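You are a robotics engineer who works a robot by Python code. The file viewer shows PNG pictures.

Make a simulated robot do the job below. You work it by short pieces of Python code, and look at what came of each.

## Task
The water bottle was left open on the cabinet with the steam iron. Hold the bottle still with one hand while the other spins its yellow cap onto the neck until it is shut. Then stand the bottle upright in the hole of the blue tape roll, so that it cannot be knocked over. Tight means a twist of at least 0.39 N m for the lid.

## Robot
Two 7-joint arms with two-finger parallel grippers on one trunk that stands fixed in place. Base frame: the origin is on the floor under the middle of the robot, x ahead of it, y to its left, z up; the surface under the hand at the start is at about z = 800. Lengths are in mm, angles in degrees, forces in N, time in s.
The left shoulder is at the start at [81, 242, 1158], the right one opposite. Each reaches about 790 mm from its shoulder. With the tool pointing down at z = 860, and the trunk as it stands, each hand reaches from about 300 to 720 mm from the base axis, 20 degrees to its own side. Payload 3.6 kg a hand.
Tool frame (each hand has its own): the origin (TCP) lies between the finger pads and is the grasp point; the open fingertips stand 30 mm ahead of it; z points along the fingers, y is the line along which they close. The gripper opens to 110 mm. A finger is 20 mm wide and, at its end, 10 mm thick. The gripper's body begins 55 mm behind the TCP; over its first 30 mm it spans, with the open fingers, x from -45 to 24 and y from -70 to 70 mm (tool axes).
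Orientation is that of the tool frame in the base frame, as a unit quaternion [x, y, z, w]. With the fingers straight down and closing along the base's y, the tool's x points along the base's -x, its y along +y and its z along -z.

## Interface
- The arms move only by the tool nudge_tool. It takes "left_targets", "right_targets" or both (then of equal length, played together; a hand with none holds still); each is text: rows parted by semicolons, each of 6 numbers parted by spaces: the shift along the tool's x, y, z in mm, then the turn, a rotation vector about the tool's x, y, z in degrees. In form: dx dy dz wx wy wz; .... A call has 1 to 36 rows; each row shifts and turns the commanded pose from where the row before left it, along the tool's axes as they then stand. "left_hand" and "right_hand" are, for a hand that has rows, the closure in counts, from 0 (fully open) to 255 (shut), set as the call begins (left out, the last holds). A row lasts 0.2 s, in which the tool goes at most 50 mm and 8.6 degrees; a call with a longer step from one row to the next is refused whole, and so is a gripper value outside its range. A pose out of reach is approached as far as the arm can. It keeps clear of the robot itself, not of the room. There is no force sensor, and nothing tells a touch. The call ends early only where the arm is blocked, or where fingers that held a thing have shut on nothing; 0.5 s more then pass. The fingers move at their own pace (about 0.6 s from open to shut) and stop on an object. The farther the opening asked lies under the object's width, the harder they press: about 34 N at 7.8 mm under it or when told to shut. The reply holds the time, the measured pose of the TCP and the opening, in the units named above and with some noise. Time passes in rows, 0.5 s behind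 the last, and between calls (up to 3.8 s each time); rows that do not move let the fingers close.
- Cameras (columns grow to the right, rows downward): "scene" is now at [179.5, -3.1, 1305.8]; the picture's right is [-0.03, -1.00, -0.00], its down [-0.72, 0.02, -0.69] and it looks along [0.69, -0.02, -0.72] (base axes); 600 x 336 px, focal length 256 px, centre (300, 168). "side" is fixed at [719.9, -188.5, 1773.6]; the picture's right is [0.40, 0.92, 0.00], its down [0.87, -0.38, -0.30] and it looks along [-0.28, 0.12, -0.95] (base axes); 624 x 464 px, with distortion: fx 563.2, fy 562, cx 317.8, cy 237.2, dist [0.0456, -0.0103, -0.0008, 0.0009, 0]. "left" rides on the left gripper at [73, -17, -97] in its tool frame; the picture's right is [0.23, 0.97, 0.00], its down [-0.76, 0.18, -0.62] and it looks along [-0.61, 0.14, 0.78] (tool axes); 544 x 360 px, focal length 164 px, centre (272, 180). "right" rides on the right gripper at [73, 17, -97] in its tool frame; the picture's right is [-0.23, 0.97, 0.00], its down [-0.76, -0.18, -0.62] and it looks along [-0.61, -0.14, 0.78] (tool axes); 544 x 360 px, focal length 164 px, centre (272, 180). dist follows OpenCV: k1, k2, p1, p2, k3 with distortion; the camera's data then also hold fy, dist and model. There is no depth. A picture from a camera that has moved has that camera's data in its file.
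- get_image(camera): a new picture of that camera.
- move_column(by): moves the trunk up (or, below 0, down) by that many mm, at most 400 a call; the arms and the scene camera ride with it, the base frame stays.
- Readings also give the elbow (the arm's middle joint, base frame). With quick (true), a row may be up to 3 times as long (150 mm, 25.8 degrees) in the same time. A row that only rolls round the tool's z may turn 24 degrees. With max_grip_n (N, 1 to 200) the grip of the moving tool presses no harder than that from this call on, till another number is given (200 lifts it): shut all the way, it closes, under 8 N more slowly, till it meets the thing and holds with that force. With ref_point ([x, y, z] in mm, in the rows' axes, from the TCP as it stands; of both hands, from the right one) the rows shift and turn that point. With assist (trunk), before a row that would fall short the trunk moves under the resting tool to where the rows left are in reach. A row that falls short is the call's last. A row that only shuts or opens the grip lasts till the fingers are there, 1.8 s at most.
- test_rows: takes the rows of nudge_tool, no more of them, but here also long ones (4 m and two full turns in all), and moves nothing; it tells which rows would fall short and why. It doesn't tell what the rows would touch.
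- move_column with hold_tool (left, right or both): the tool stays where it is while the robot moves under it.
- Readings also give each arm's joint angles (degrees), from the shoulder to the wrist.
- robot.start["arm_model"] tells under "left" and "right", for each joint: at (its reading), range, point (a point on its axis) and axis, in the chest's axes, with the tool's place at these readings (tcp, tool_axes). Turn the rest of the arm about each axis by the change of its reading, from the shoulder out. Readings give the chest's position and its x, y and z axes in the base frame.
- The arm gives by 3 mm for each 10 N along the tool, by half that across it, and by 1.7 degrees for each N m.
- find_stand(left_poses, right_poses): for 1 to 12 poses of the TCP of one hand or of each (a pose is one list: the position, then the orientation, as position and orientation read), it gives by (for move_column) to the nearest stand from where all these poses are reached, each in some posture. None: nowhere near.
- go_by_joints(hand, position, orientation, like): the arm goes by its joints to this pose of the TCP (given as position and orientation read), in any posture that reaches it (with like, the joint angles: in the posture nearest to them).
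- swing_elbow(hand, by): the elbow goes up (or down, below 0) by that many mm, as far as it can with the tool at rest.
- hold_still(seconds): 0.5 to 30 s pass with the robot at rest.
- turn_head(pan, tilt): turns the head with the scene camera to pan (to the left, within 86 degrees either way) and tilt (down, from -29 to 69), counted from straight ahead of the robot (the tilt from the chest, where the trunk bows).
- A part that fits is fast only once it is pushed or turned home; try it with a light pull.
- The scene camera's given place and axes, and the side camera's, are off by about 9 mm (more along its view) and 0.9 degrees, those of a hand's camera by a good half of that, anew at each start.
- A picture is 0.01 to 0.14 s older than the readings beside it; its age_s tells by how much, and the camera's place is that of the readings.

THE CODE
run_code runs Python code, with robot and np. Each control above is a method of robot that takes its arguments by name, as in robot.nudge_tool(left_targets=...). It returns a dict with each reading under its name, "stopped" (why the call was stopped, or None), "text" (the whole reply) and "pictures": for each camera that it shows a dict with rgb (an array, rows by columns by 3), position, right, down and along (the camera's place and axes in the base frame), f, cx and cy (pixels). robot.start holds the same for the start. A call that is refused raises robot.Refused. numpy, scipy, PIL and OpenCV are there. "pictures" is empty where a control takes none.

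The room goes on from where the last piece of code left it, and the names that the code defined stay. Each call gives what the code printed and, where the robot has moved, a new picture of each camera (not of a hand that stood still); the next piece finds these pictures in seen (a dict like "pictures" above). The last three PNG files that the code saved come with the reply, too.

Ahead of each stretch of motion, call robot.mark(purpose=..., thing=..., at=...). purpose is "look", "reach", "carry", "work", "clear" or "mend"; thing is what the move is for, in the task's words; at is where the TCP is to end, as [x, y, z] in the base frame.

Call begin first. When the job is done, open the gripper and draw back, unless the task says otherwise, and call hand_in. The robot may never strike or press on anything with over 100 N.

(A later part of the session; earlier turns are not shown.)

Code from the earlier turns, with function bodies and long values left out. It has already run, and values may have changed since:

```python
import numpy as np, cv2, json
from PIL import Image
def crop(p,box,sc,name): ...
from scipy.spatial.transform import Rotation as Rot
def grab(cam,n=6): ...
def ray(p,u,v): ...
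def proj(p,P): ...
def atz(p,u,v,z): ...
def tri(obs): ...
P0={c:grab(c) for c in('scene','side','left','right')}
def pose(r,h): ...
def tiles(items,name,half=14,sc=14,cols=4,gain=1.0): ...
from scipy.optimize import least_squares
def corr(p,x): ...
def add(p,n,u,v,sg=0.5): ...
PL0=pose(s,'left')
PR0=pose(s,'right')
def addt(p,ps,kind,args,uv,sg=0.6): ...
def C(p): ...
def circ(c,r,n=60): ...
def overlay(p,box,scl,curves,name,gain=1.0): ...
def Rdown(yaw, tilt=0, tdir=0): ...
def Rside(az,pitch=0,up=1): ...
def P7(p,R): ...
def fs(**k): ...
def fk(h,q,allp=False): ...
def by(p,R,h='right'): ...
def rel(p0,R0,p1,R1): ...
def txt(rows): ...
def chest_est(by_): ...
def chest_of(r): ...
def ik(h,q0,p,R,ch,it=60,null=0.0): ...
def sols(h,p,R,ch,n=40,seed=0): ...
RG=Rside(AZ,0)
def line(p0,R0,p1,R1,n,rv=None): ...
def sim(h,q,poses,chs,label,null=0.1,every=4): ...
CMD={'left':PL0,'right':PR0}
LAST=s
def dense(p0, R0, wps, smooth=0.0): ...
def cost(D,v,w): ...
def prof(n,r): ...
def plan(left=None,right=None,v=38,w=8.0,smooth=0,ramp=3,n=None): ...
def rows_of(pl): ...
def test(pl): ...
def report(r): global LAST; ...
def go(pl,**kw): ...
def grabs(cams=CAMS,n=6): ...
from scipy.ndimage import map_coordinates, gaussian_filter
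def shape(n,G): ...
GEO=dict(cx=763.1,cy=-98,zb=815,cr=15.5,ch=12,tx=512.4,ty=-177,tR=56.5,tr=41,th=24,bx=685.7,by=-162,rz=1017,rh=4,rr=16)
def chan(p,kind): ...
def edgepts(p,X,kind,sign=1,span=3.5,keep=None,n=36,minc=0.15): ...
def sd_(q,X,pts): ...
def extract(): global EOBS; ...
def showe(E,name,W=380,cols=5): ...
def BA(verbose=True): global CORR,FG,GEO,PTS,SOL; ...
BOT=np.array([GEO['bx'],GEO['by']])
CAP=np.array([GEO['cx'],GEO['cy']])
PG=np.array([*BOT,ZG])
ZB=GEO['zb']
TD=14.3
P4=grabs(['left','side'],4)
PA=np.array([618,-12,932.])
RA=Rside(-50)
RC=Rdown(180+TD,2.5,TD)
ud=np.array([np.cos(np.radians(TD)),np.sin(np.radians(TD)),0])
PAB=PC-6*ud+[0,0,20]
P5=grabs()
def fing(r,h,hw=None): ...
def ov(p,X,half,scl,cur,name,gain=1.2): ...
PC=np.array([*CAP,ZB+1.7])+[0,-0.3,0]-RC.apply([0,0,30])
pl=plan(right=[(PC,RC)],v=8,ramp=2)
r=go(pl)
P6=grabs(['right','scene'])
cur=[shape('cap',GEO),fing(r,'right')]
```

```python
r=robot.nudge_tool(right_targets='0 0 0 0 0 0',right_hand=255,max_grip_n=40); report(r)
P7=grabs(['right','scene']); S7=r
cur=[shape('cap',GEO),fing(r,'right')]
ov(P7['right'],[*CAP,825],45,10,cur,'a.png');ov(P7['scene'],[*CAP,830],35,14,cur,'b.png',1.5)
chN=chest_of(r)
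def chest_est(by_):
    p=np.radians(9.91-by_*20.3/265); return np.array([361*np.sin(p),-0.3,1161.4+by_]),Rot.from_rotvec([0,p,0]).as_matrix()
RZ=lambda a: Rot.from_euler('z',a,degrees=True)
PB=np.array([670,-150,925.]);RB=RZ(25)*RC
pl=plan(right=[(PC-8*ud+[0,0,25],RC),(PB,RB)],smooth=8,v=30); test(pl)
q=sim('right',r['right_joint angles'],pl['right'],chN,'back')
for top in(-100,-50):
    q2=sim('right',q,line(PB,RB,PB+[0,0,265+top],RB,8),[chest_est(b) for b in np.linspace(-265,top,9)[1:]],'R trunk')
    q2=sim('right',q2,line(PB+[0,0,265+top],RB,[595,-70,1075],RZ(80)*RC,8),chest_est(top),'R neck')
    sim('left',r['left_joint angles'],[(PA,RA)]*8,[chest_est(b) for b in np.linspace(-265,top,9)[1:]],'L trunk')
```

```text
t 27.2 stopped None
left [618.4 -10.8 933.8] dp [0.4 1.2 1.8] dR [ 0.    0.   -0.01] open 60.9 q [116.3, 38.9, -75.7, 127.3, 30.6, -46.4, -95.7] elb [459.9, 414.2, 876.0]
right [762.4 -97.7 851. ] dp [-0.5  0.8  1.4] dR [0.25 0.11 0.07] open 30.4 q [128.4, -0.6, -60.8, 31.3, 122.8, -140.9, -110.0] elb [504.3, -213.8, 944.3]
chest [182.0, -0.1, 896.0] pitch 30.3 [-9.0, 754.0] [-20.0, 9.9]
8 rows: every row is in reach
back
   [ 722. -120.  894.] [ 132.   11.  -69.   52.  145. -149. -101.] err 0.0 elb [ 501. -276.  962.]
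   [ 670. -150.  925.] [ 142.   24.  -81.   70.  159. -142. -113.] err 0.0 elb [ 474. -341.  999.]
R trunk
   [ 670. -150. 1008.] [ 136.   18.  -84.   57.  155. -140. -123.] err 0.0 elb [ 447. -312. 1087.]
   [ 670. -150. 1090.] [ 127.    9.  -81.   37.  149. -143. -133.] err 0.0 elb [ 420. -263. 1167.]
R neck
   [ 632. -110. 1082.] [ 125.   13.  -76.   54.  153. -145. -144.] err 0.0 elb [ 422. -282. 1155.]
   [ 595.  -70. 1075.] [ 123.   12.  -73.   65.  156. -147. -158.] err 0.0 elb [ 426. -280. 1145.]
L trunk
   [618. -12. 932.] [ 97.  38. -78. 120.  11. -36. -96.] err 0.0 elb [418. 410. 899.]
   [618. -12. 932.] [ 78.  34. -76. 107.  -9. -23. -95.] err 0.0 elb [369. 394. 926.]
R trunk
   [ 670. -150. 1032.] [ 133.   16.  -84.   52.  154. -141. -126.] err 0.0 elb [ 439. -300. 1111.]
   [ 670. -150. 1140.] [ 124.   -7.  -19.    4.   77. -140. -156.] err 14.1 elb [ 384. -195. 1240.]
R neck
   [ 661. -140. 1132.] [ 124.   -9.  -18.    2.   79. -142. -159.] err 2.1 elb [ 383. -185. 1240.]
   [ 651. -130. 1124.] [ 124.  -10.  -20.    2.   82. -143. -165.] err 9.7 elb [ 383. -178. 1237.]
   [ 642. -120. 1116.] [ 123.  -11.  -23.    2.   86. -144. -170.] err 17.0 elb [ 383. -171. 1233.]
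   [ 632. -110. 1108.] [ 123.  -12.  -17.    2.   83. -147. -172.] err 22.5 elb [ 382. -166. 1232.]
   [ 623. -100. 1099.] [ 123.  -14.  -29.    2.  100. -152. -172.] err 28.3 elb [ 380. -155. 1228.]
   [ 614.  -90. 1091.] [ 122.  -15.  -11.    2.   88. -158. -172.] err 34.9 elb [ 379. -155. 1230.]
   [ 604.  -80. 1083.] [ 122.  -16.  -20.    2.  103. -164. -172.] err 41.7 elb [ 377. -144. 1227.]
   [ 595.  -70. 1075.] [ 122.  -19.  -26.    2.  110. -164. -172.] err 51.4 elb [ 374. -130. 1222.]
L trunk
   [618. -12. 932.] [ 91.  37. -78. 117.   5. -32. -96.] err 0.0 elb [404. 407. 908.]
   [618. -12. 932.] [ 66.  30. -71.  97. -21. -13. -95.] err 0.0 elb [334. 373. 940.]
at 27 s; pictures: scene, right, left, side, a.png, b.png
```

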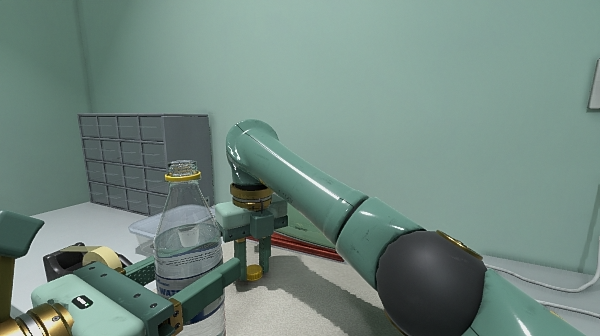

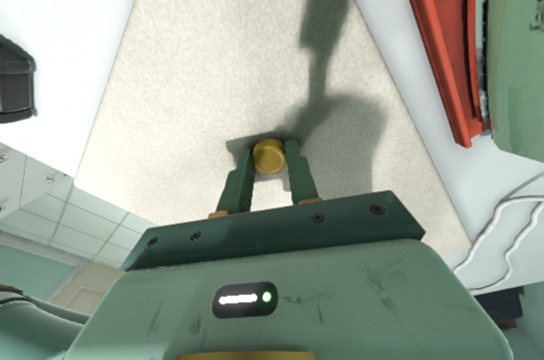

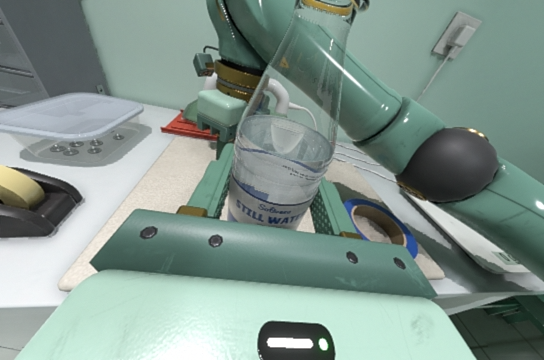

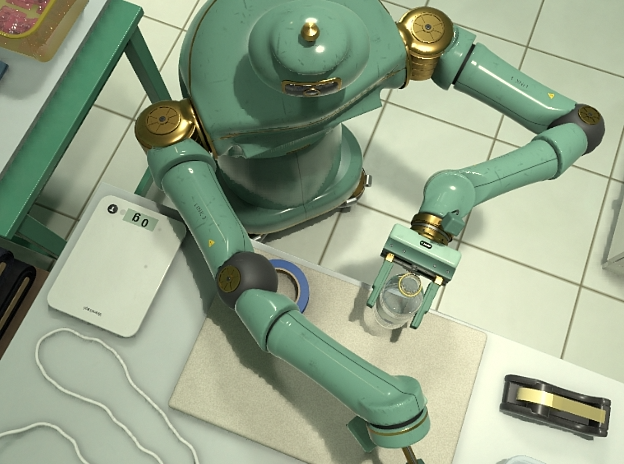

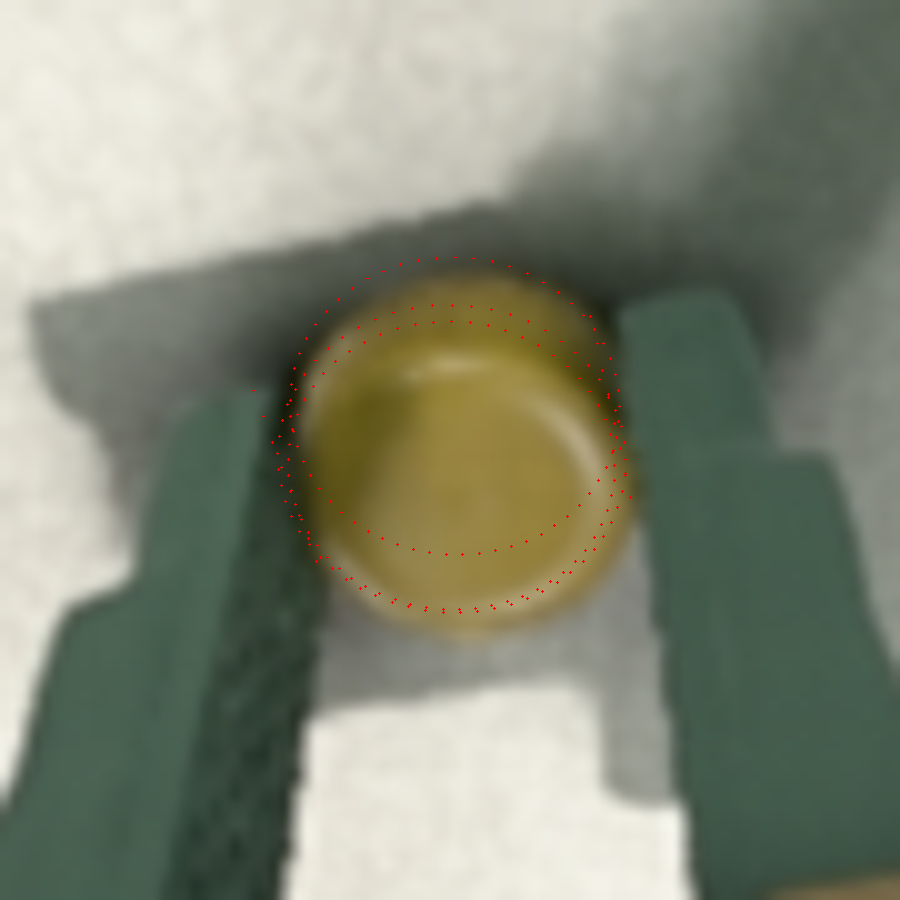

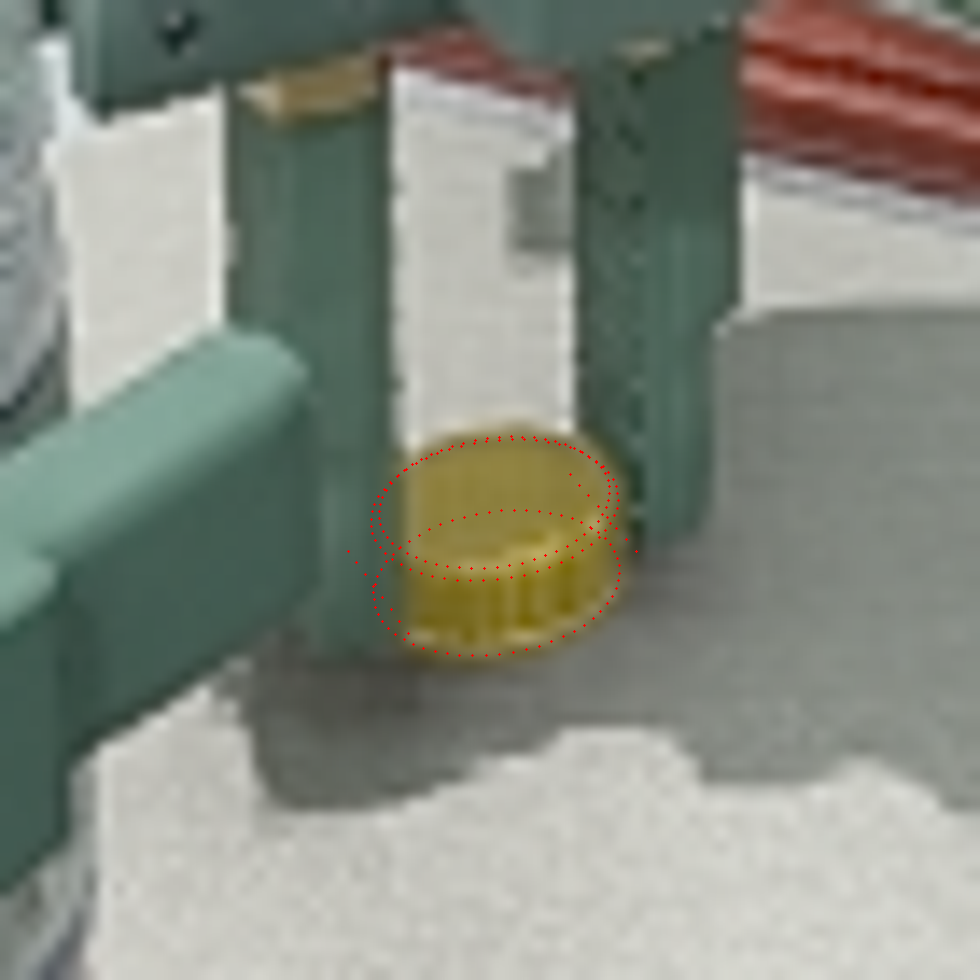

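```python
RC_meas=Rot.from_rotvec(np.radians([0.2,0,0.12]))*RC
CAPAX=RC_meas.inv().apply([0,0,-1]); print('cap axis in tool',CAPAX)
PB=np.array([650,-155,915.]);RB=RZ(40)*RC
pl=plan(right=[(PC-8*ud+[0,0,25],RC),(PB,RB)],smooth=8,v=28); test(pl)
robot.mark(purpose='carry',thing='yellow cap',at=[595,-70,1075])
r=go(pl)
if r['stopped'] is None and r['right_opening']>27:
    r=robot.move_column(by=165,hold_tool='left'); CMD['right']=(PB+[0,0,165],RB); report(r)
```

```text
cap axis in tool [-0.04448403  0.00338159  0.99900437]
9 rows: every row is in reach
t 29.6 stopped None
left [619.5 -11.6 932.3] dp [1.5 0.4 0.3] dR [ 0.    0.   -0.01] open 60.9 q [116.2, 38.8, -75.7, 127.4, 30.5, -46.5, -95.6] elb [459.9, 414.2, 876.0]
right [ 650.2 -155.6  916.2] dp [ 0.2 -0.6  1.2] dR [ 0.14 -0.26  0.11] open 30.4 q [139.3, 27.6, -77.9, 78.3, 159.7, -143.5, -122.7] elb [472.3, -362.6, 987.6]
chest [182.0, -0.2, 896.0] pitch 30.3 [-9.0, 754.0] [-20.0, 9.9]
t 32.8 stopped None
left [619.3 -11.7 931.8] dp [ 1.3  0.3 -0.2] dR [0.   0.   0.13] open 60.9 q [76.8, 33.8, -75.6, 106.0, -7.5, -21.5, -96.4] elb [361.8, 391.3, 925.9]
right [ 650.2 -155.3 1080.7] dp [ 0.2 -0.3  0.7] dR [-0.07 -0.11  0.11] open 30.4 q [122.3, 14.4, -73.7, 48.6, 149.8, -148.3, -137.5] elb [415.9, -293.5, 1148.0]
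chest [102.0, -0.8, 1060.1] pitch 16.5 [-174.0, 589.0] [-20.0, 9.9]
at 33 s; pictures: scene, right, left, side
```

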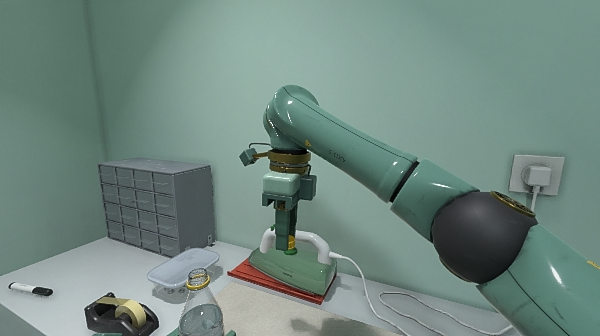

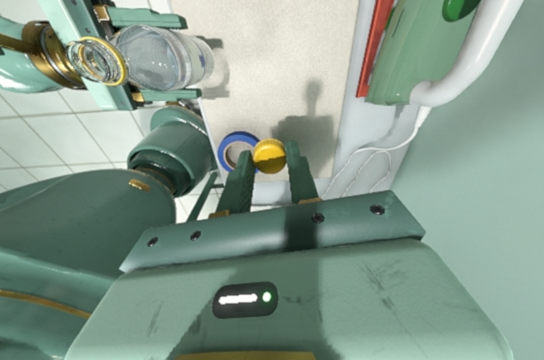

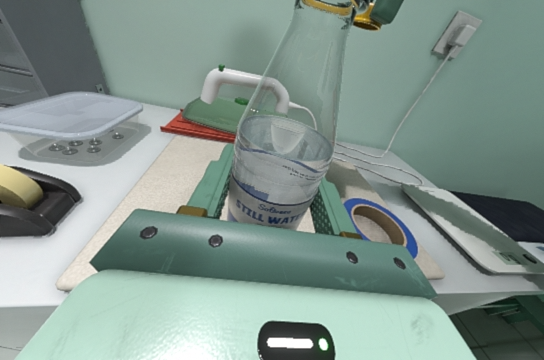

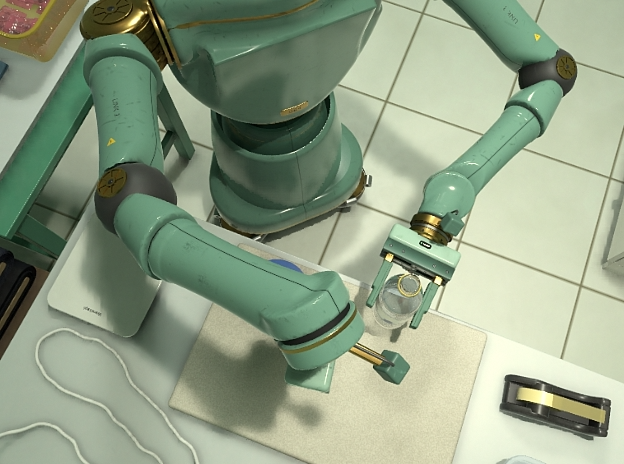

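```python
P8=grabs(); S8=LAST
def capshape(ps,c,ax=None,r=15.5,h=11.5):
    ax=CAPAX if ax is None else ax
    Rc=Rot.align_vectors([ax],[[0,0,1]])[0]
    L=np.vstack([circ([0,0,0],r),circ([0,0,-h+1],r),circ([0,0,-h],r-1)])
    return ps[0]+ps[1].apply(Rc.apply(L)+c)
def camtool(p,h):
    # tool pose consistent with this picture's stated camera pose
    p0=P0[h]; t0,R0=(PL0 if h=='left' else PR0)
    M=lambda q:Rot.from_matrix(np.stack([q['right'],q['down'],q['along']],1))
    D=M(p)*M(p0).inv(); return p['position']+D.apply(t0-p0['position']),D*R0
psR=pose(S8,'right'); psL=pose(S8,'left')
CAPT=np.array([-1.0,0,32.4])
pc=P8['right']; uc=proj(C(pc),psR[0]+psR[1].apply(CAPT))[0]
e=edgepts(pc,capshape(psR,CAPT),'y',keep=lambda u,v:abs(u-uc[0]-0.2*(v-uc[1]))<12,n=48)
f=least_squares(lambda x:np.r_[sd_(C(pc),capshape(psR,[x[0],x[1],32.4],r=x[2]),e)],[-1,0,15.5]); print(f.x,np.std(f.fun))
showe([(pc,'cap',e)],'c.png',W=600,cols=1)
# neck in left tool frame
RINGT=RG.inv().apply(np.array([*BOT,1017.6])-np.array([686.4,-162.4,915.4])); print(RINGT)
def neckshape(ps,off=(0,0,0)):
    c=ps[0]+ps[1].apply(RINGT)+off
    return [circ(c,16),circ(c-[0,0,3.7],16),circ(c+[0,0,11.1],12.5)]
cur=neckshape(psL)+[capshape(psR,CAPT),fing(S8,'right')]
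X=psL[0]+psL[1].apply(RINGT)
ov(P8['right'],X,45,7,cur,'t1.png');ov(P8['side'],X,21,15,cur,'t2.png');ov(P8['scene'],X,21,15,cur,'t3.png')
def hcat(fs_,name):
    ims=[Image.open(f_) for f_ in fs_]; o=Image.new('RGB',(sum(i.width for i in ims),max(i.height for i in ims))); x=0
    for i in ims: o.paste(i,(x,0)); x+=i.width
    o.save(name)
import os
hcat(['t1.png','t2.png','t3.png'],'a.png')
X=psR[0]+psR[1].apply(CAPT)
ov(P8['right'],X,30,12,cur,'t1.png');ov(P8['scene'],X,20,18,cur,'t2.png');hcat(['t1.png','t2.png'],'b.png')
for f_ in('t1.png','t2.png','t3.png'): os.remove(f_)
```

```text
[-1.66743906  0.00840989 15.16954904] 0.5324620570304341
[102.2         -0.24367182  -0.57916074]
at 33 s; pictures: c.png, a.png, b.png
```

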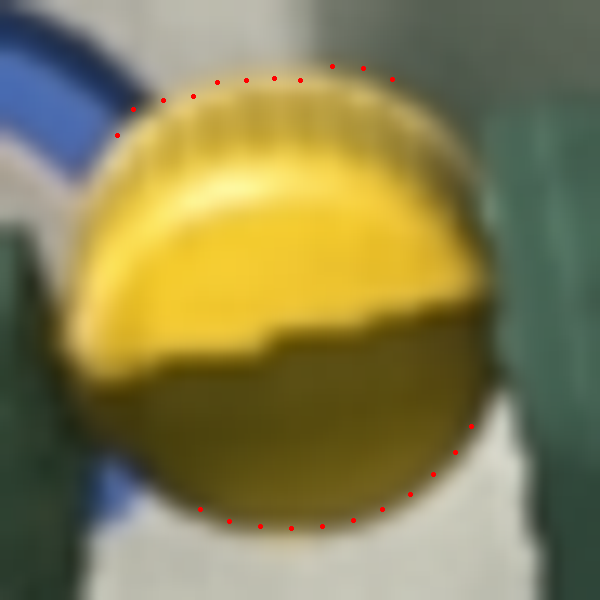

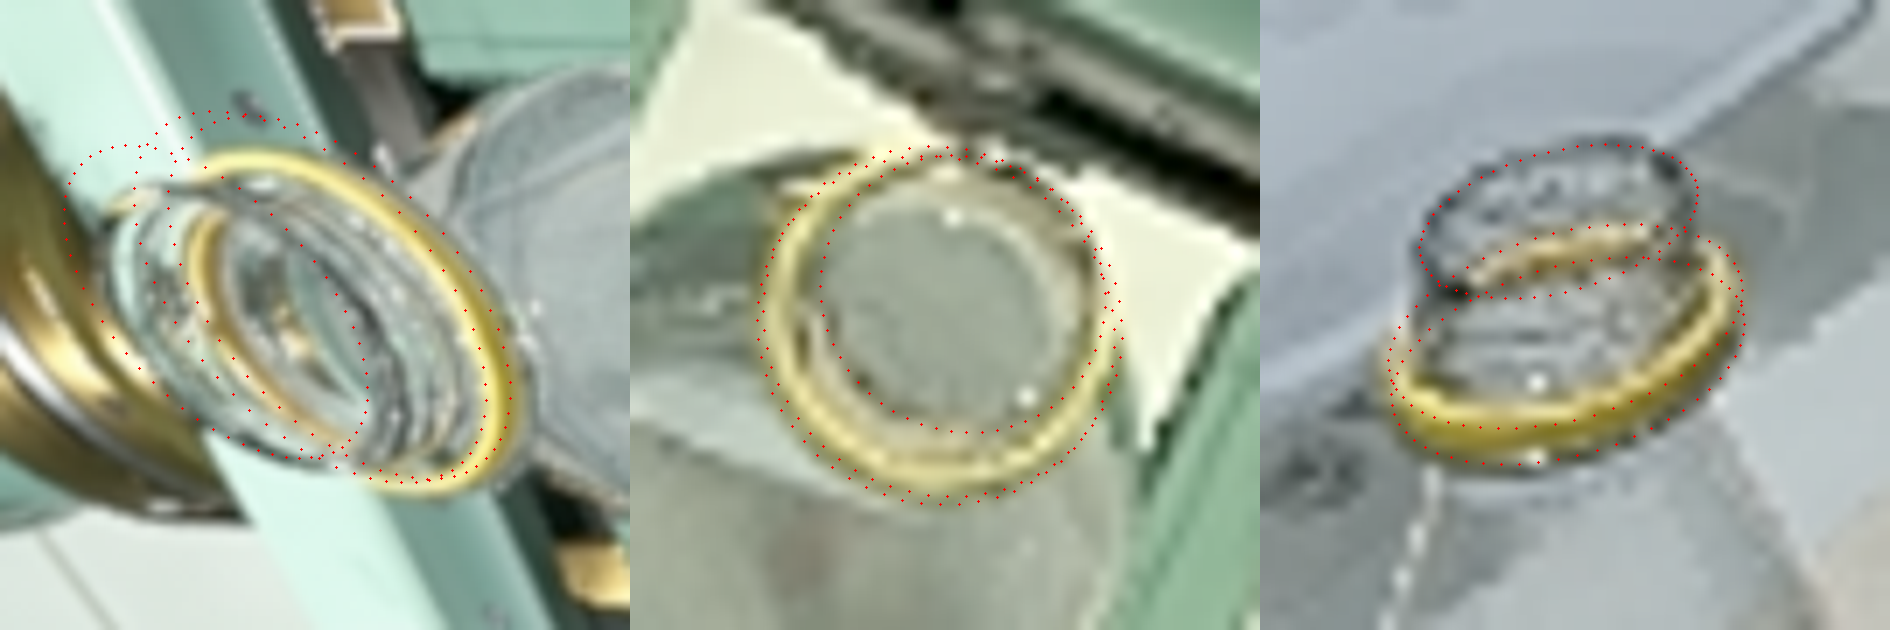

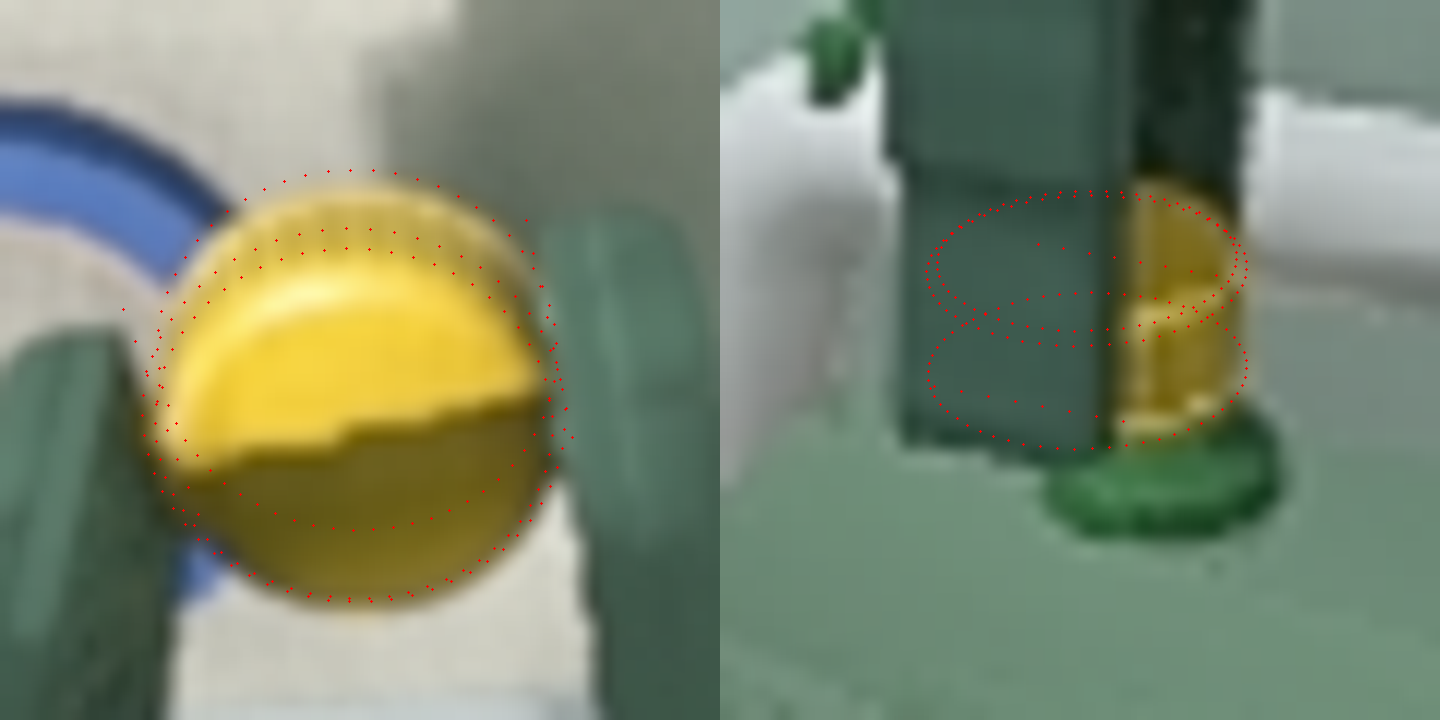

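```python
CAPT=np.array([-1.2,0,31.7])
PW=np.array([595,-70,914.6]);RW=Rside(-55)
CMD['left']=(CMD['left'][0]+[0.7,0.3,0.4],CMD['left'][1])
CMD['right']=(CMD['right'][0]+[0.2,-0.2,0.8],CMD['right'][1])
NECK=PW+RW.apply(RINGT); NECK[2]=1028.7; print(NECK)
def capTCP(c,yaw):
    R=RZ(yaw)*RC_meas; return np.array(c)-R.apply(CAPT),R
for Y0 in(75,82,88):
    ps=[capTCP(NECK+[0,0,15],Y0),capTCP(NECK+[0,0,-6],Y0)]+[capTCP(NECK+[0,0,-8],Y0-a) for a in range(15,346,15)]
    test({'right':ps})
Y0=80
pl=plan(left=[(PW+[0,0,7],RW),(PW,RW)],right=[capTCP(NECK+[0,0,15],Y0)],v={'left':11,'right':20},smooth=3); test(pl)
for (pL,_),(pR,R_) in zip(pl['left'],pl['right']): print((pR+R_.apply(CAPT)-pL-[0,0,113.4]).round(0),pL.round(1))
```

```text
[ 594.86741132  -69.38581489 1028.7       ]
25 rows: every row is in reach
25 rows: every row is in reach
25 rows: every row is in reach
10 rows: every row is in reach
[  31. -138.    4.] [617.8 -14.  932. ]
[  28. -127.    4.] [615.9 -18.5 931.1]
[  25. -111.    5.] [613.2 -25.3 929.9]
[ 21. -90.   6.] [609.5 -34.3 928.2]
[ 17. -69.   6.] [605.8 -43.4 926.5]
[ 13. -48.   7.] [602.2 -52.4 924.9]
[  8. -26.   8.] [598.5 -61.4 923.2]
[  5. -10.   9.] [595.8 -68.1 921.4]
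[ 2. -3. 13.] [595.  -69.9 917.1]
[-0.  1. 16.] [595.  -70.  914.6]
at 33 s; pictures: scene, side
```

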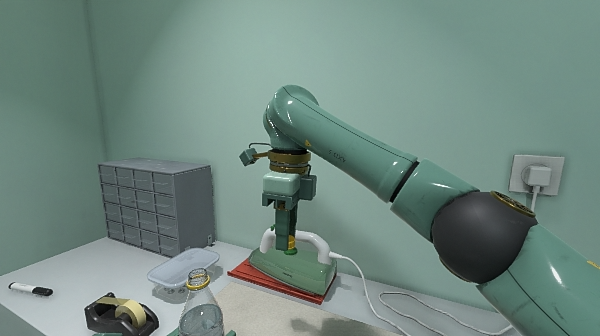

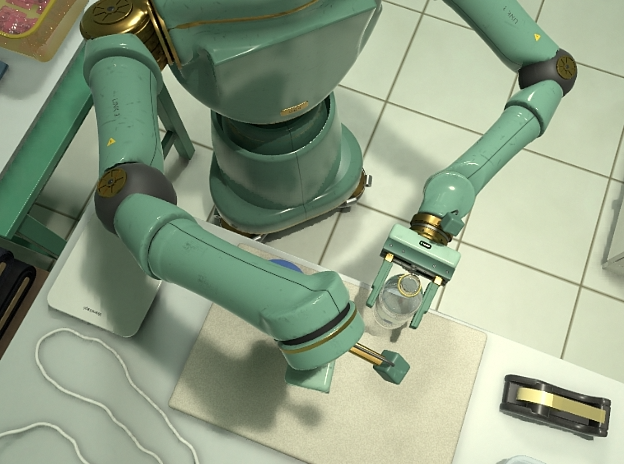

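```python
Y0=85
pl=plan(left=[(PW+[0,0,6],RW),(PW,RW)],right=[capTCP(NECK+[14,-22,24],Y0-12),capTCP(NECK+[0,0,15],Y0)],v={'left':11,'right':20},smooth=3); test(pl)
robot.mark(purpose='carry',thing='yellow cap and water bottle',at=[float(v) for v in pl['right'][-1][0]])
r=go(pl)
robot.mark(purpose='look',thing='bottle neck and blue tape roll',at=[float(v) for v in pl['right'][-1][0]])
r=robot.turn_head(pan=-15,tilt=38); report(r)
P9=grabs(); S9=r
def multi(items,cur,name,gain=1.2):
    fs_=[]
    for i,(p,X,half,scl) in enumerate(items):
        ov(p,X,half,scl,cur,'t%d.bmp'%i,gain); fs_.append('t%d.bmp'%i)
    hcat(fs_,name)
cur=neckshape(pose(r,'left'))+[capshape(pose(r,'right'),CAPT)]
multi([(P9['right'],NECK+[0,0,8],32,14),(P9['scene'],NECK+[0,0,8],28,16)],cur,'a.png')
multi([(P9['right'],NECK+[0,0,8],32,14),(P9['scene'],NECK+[0,0,8],28,16)],[],'b.png')
```

```text
10 rows: every row is in reach
t 35.2 stopped None
left [594.5 -69.5 917.3] dp [-0.5  0.5  2.7] dR [0.11 0.03 0.02] open 60.9 q [75.3, 26.1, -77.5, 102.9, -10.1, -21.1, -97.4] elb [373.8, 353.1, 908.9]
right [ 593.2  -70.4 1076.1] dp [-1.8 -0.8  0.7] dR [-0.16 -0.17 -0.17] open 30.4 q [119.6, 10.4, -69.3, 62.4, 157.5, -152.8, -159.6] elb [421.2, -269.7, 1137.1]
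chest [102.4, 0.8, 1062.3] pitch 16.4 [-174.0, 589.0] [-20.0, 9.9]
t 36.5 stopped None
left [594.4 -69.4 917.3] dp [-0.6  0.6  2.7] dR [ 0.18 -0.    0.09] open 60.9 q [75.3, 26.1, -77.5, 102.9, -10.2, -21.1, -97.3] elb [373.8, 353.1, 908.9]
right [ 593.2  -70.6 1076.2] dp [-1.8 -1.   0.8] dR [-0.16 -0.17 -0.25] open 30.4 q [119.6, 10.5, -69.4, 62.4, 157.5, -152.8, -159.6] elb [421.2, -271.0, 1135.7]
chest [102.3, 0.9, 1062.3] pitch 16.4 [-174.0, 589.0] [-15.1, 37.8]
at 37 s; pictures: scene, right, left, side, a.png, b.png
```

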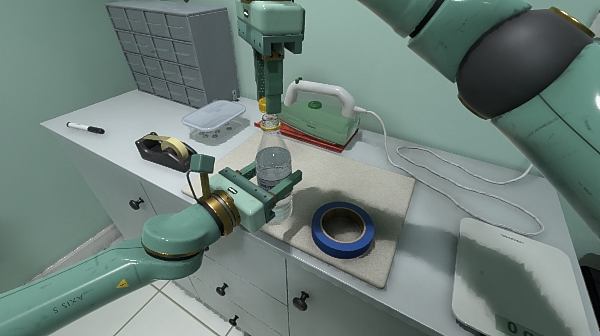

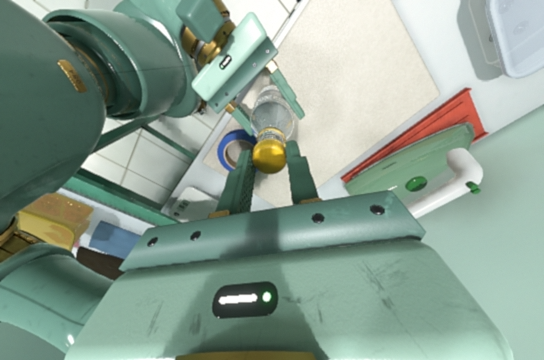

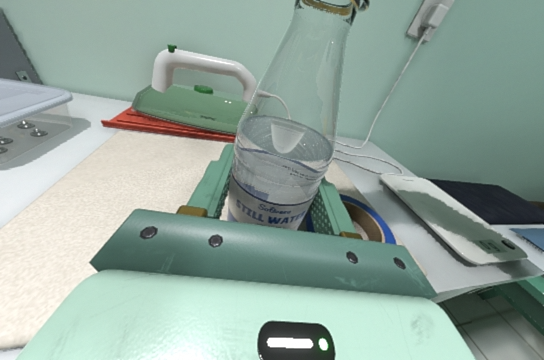

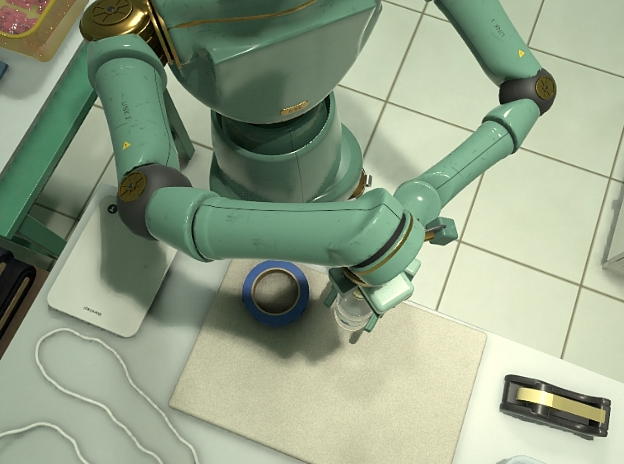

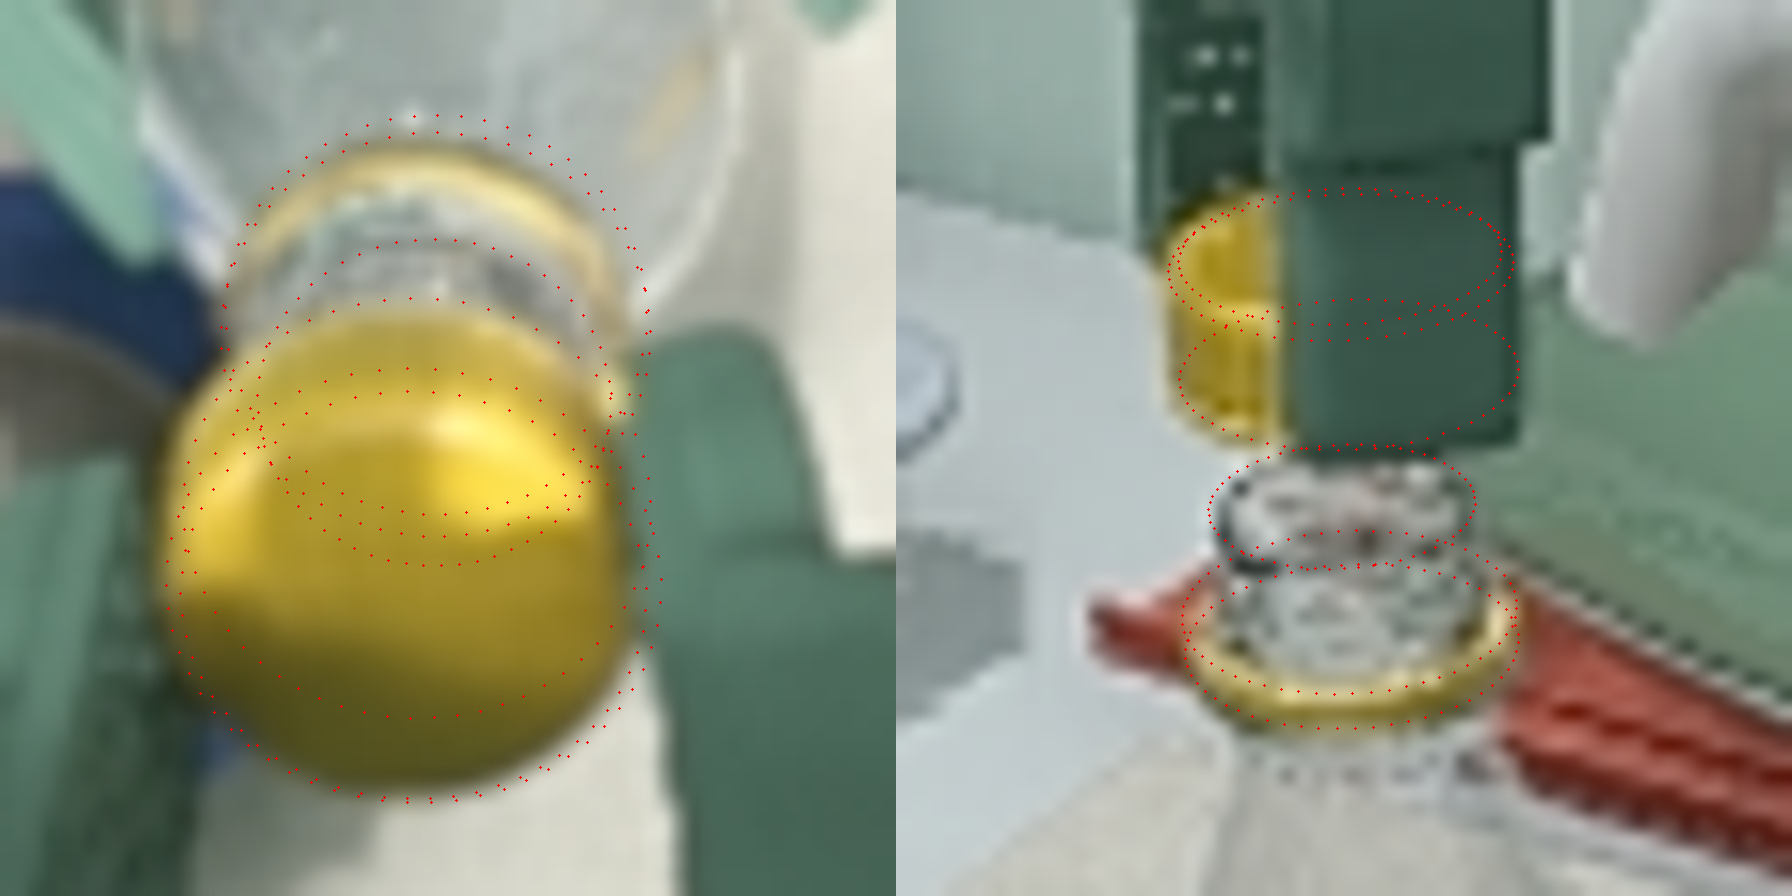

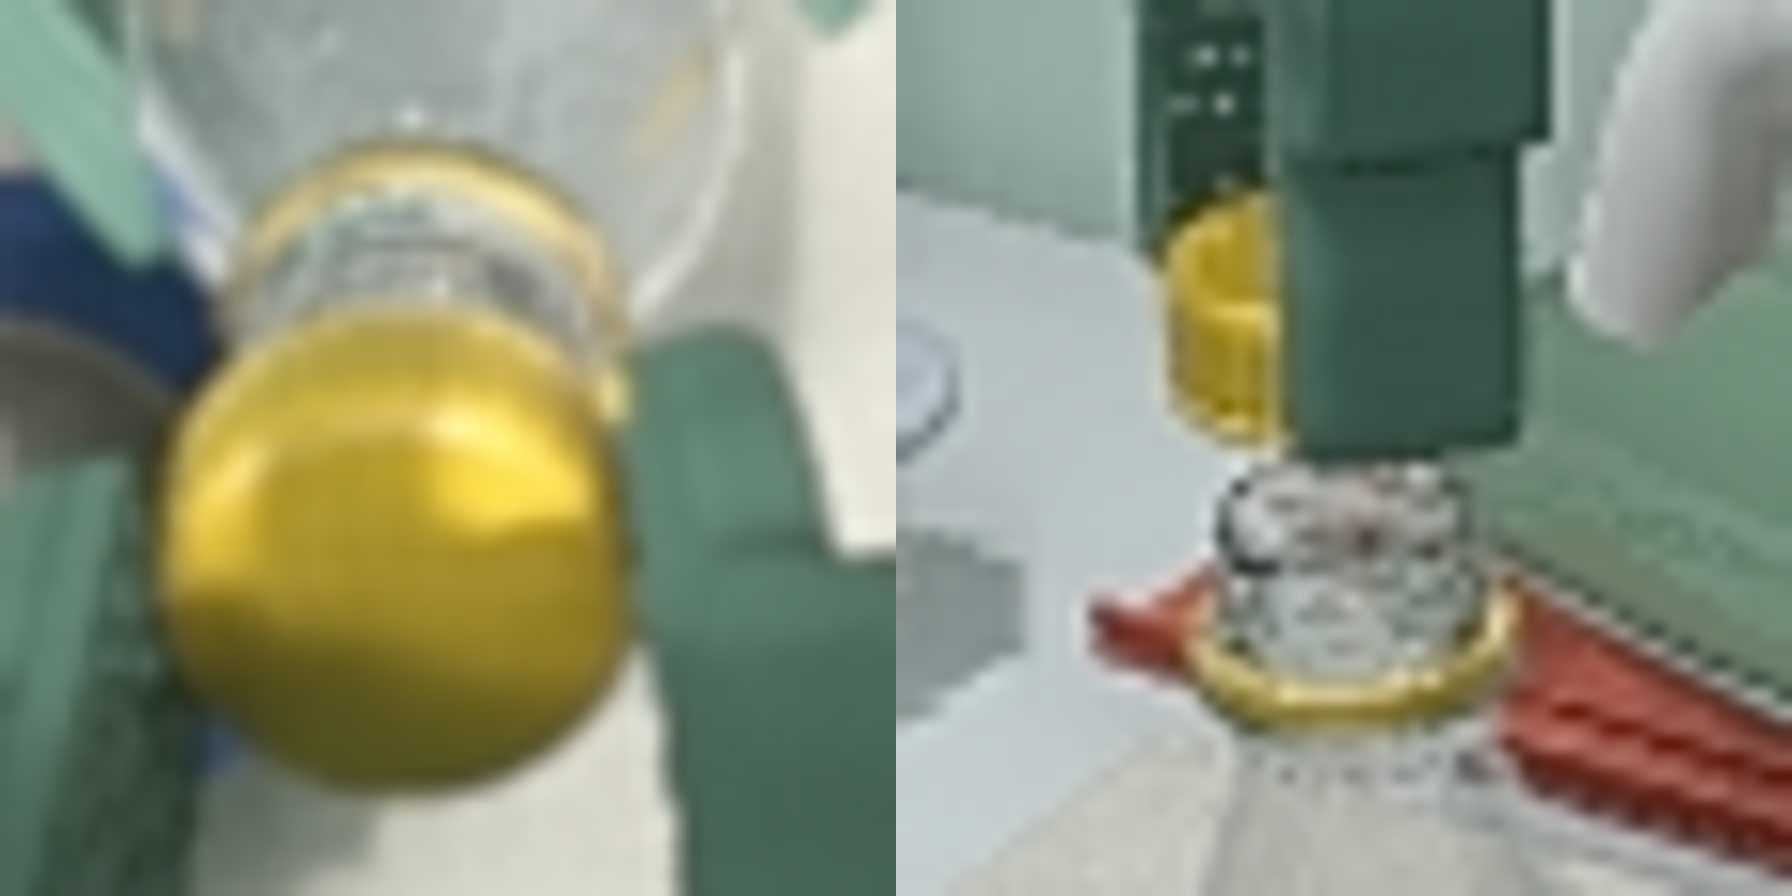

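```python
psR=pose(S9,'right');psL=pose(S9,'left')
def mk(p,X,half,scl,x0=0):
    u,v=proj(C(p),X)[0].round().astype(int); return lambda pts:np.array([(u-half+(a-x0)/scl,v-half+b/scl) for a,b in pts])
cr_=mk(P9['right'],NECK+[0,0,8],32,14); cs_=mk(P9['scene'],NECK+[0,0,8],28,16,896)
ring0=psL[0]+psL[1].apply(RINGT); cap0=psR[0]+psR[1].apply(CAPT)
ringsh=lambda c,r=15.5: np.vstack([circ(c,r),circ(c-[0,0,3.5],r)])
eRc=cr_([(400,303),(300,322),(210,385),(160,490),(152,580),(185,690),(280,772),(400,797),(520,765),(605,675),(637,570),(610,440),(520,335)])
eRr=cr_([(222,300),(245,230),(320,160),(420,137),(520,162),(595,235),(628,320)])
eSc=cs_([(1162,265),(1165,330),(1172,390),(1205,428),(1255,446),(1195,212),(1255,187)])
eSr=cs_([(1186,635),(1200,685),(1260,722),(1350,735),(1440,720),(1502,678),(1519,625)])
def fres(x):
    c=ring0+x[:3]
    return np.r_[sd_(C(P9['right']),capshape(psR,CAPT,r=x[7]),eRc+x[3:5]),sd_(C(P9['right']),ringsh(c,x[7]),eRr+x[3:5]),sd_(C(P9['scene']),capshape(psR,CAPT,r=x[7]),eSc+x[5:7]),sd_(C(P9['scene']),ringsh(c,x[7]),eSr+x[5:7])]
f=least_squares(fres,[0]*7+[15.5]); print(f.x.round(2),f.fun.round(2))
DREL=ring0+f.x[:3]-cap0; print('ring top minus cap bottom',DREL)
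```

```text
[ 0.42 -1.52 -2.13  1.58  0.15  0.91  0.23 15.26] [-0.19 -0.29 -0.13  0.25 -0.26 -0.18 -0.04 -0.05 -0.14 -0.51  0.19 -0.11 -0.03  0.13  0.22  0.06 -0.15 -0.1  -0.07  0.51 -0.29 -0.14 -0.09  0.32  0.44  0.4
  0.52  0.42  0.14 -0.05  0.02  0.08  0.01  0.53]
ring top minus cap bottom [  1.52357449  -0.1340017  -27.10841503]
at 37 s; pictures: none, as the robot has not moved
```

```python
C0=CMD['right'][0]+CMD['right'][1].apply(CAPT)+[1.5,0.2,-26.7]   # commanded cap bottom when on the collar
pl=plan(right=[capTCP(C0+[0,0,17],Y0),capTCP(C0+[0,0,2.5],Y0)],v=5,ramp=2,smooth=1)
robot.mark(purpose='carry',thing='yellow cap',at=[float(v) for v in pl['right'][-1][0]])
r=go(pl)
P10=grabs(); S10=r
def shift(pa,pb,box,init=(0,0)):
    A=np.asarray(pa['rgb'],np.float32).mean(-1);B=np.asarray(pb['rgb'],np.float32).mean(-1)
    ys,xs=np.mgrid[box[1]:box[3],box[0]:box[2]]; A=gaussian_filter(A,0.8);B=gaussian_filter(B,0.8); a=A[ys,xs].ravel()
    f=least_squares(lambda x:map_coordinates(B,[ys+x[1],xs+x[0]],order=3).ravel()*x[2]+x[3]-a,[*init,1,0],diff_step=None,loss='soft_l1',f_scale=4,x_scale=[1,1,.1,10],jac='3-point')
    return f.x[:2]
def shift(pa,pb,box,init=(0,0)):
    A=gaussian_filter(np.asarray(pa['rgb'],float).mean(-1),0.8);B=gaussian_filter(np.asarray(pb['rgb'],float).mean(-1),0.8)
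    ys,xs=np.mgrid[box[1]:box[3],box[0]:box[2]]; a=A[ys,xs].ravel()
    return least_squares(lambda x:map_coordinates(B,[ys+x[1],xs+x[0]],order=3).ravel()*x[2]+x[3]-a,[*init,1,0],loss='soft_l1',f_scale=4).x[:2]
cur=neckshape(pose(r,'left'))+[capshape(pose(r,'right'),CAPT)]
multi([(P10['right'],NECK,32,14),(P10['scene'],NECK+[0,0,8],28,16)],[],'b.png')
crop(P10['left'],(280,0,390,40),10,'a.png')
print('bottle in left cam',shift(P9['left'],P10['left'],(295,2,360,22)),shift(P4['left'],P10['left'],(295,2,360,22)))
print('bg',shift(P9['scene'],P10['scene'],(120,20,200,170)),'left hand',shift(P9['scene'],P10['scene'],(205,175,262,230)))
for X in (psR[0]+psR[1].apply([0,0,-60]),psR[0]+psR[1].apply([0,-25,8])):
    print(proj(C(P9['scene']),[X,X+[1.5,0.2,-24.2]]).round(2))
```

```text
t 38.1 stopped None
left [594.4 -69.1 917.2] dp [-0.6  0.9  2.6] dR [ 0.03 -0.11  0.02] open 60.9 q [75.0, 26.0, -77.4, 102.7, -10.5, -20.9, -97.4] elb [373.6, 354.5, 909.8]
right [ 595.1  -71.5 1054.9] dp [-1.4 -2.1  3.7] dR [-0.16 -0.17 -0.09] open 30.4 q [116.2, 11.1, -67.8, 64.9, 153.9, -151.6, -159.8] elb [424.4, -274.3, 1124.0]
chest [101.1, 0.0, 1060.9] pitch 16.3 [-174.0, 589.0] [-15.1, 37.9]
bottle in left cam [-0.9096237  -0.22334296] [-0.99549089 -0.3101914 ]
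bg [0.1727482  0.11646689] left hand [-0.09299542  0.11061054]
[[267.47  40.06]
 [268.47  59.92]]
[[275.16  99.5 ]
 [275.74 115.37]]
at 38 s; pictures: scene, right, left, side, b.png, a.png
```

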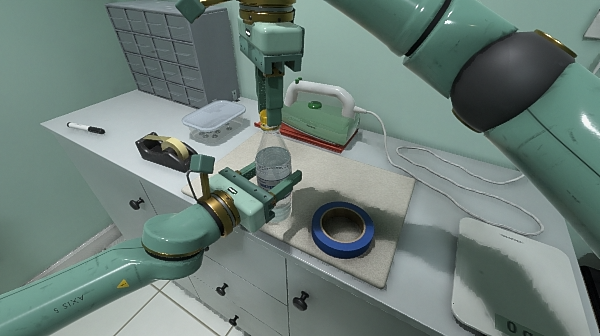

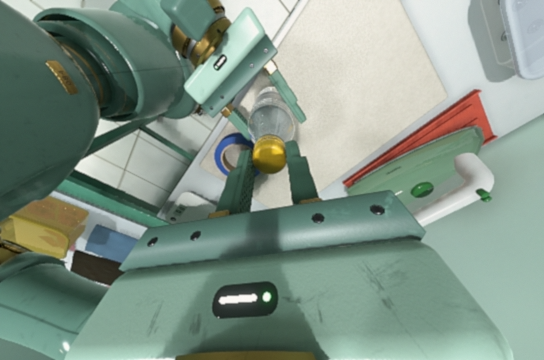

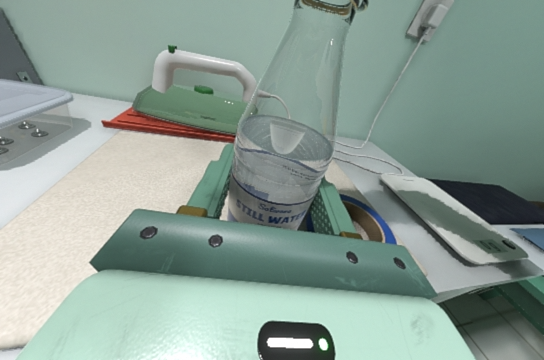

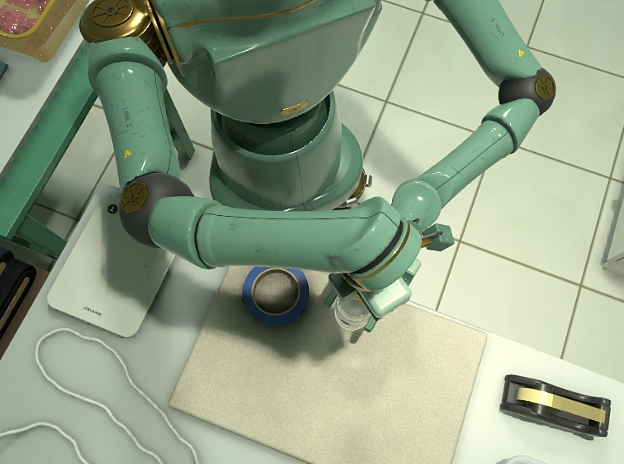

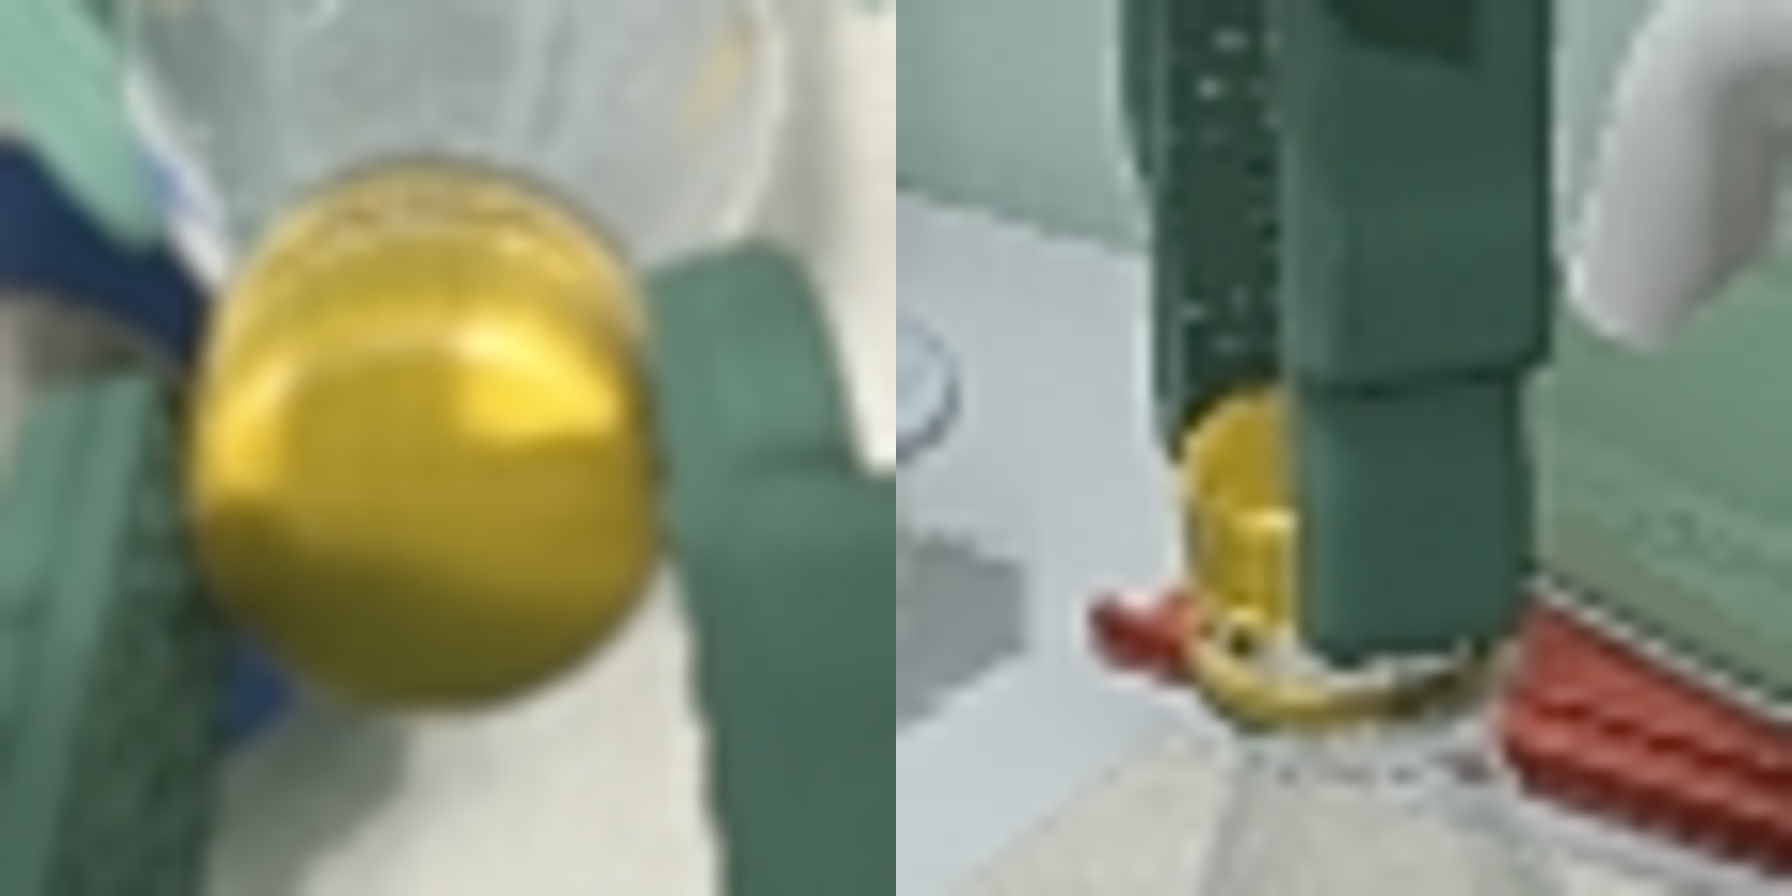

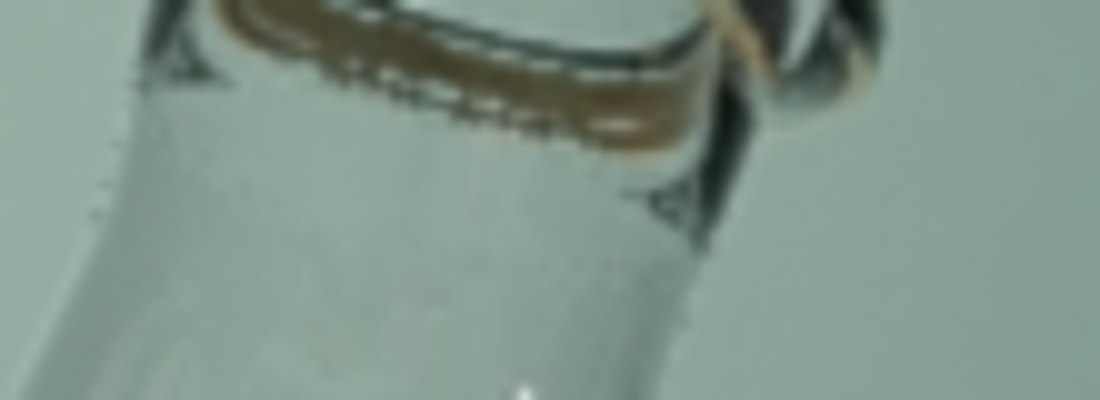

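```python
def screw(y0,y1,z0,z1,step,ramp=2,fn=None):
    fn=fn or capTCP
    n=1
    while prof(n,ramp).sum()*step<abs(y1-y0): n+=1
    u=np.cumsum(prof(n,ramp));u/=u[-1]
    return {'right':[fn(C0+[0,0,z0+(z1-z0)*t],y0+(y1-y0)*t) for t in u]}
C0=C0+[-0.3,0,0]
pl=screw(Y0,Y0-190,2.5,1.5,8.5,1); test(pl)
robot.mark(purpose='work',thing='yellow cap',at=[float(v) for v in pl['right'][-1][0]])
r=go(pl)
P11=grabs(); S11=r
def check(P,Pref):
    multi([(P['right'],NECK,32,14),(P['scene'],NECK+[0,0,8],28,16)],[],'b.png')
    print('neck in left cam',shift(Pref['left'],P['left'],(295,2,360,22)).round(2),'label',shift(P10['left'],P['left'],(238,198,300,218)).round(2))
check(P11,P10)
```

```text
24 rows: every row is in reach
t 43.3 stopped None
left [594.3 -69.2 917.2] dp [-0.7  0.8  2.6] dR [ 0.14 -0.07 -0.09] open 60.9 q [75.1, 26.1, -77.5, 102.8, -10.4, -20.9, -97.4] elb [374.8, 353.0, 912.6]
right [ 595.   -69.1 1053.1] dp [-1.  -0.1  2.9] dR [0.12 0.67 0.25] open 30.4 q [137.0, 9.5, -107.3, 63.2, 160.8, -118.5, 0.3] elb [394.0, -265.3, 1207.3]
chest [101.5, -0.1, 1061.3] pitch 16.3 [-174.0, 589.0] [-15.1, 37.9]
neck in left cam [ 0.24 -0.04] label [ 0.11 -0.17]
at 43 s; pictures: scene, right, left, side, b.png
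```

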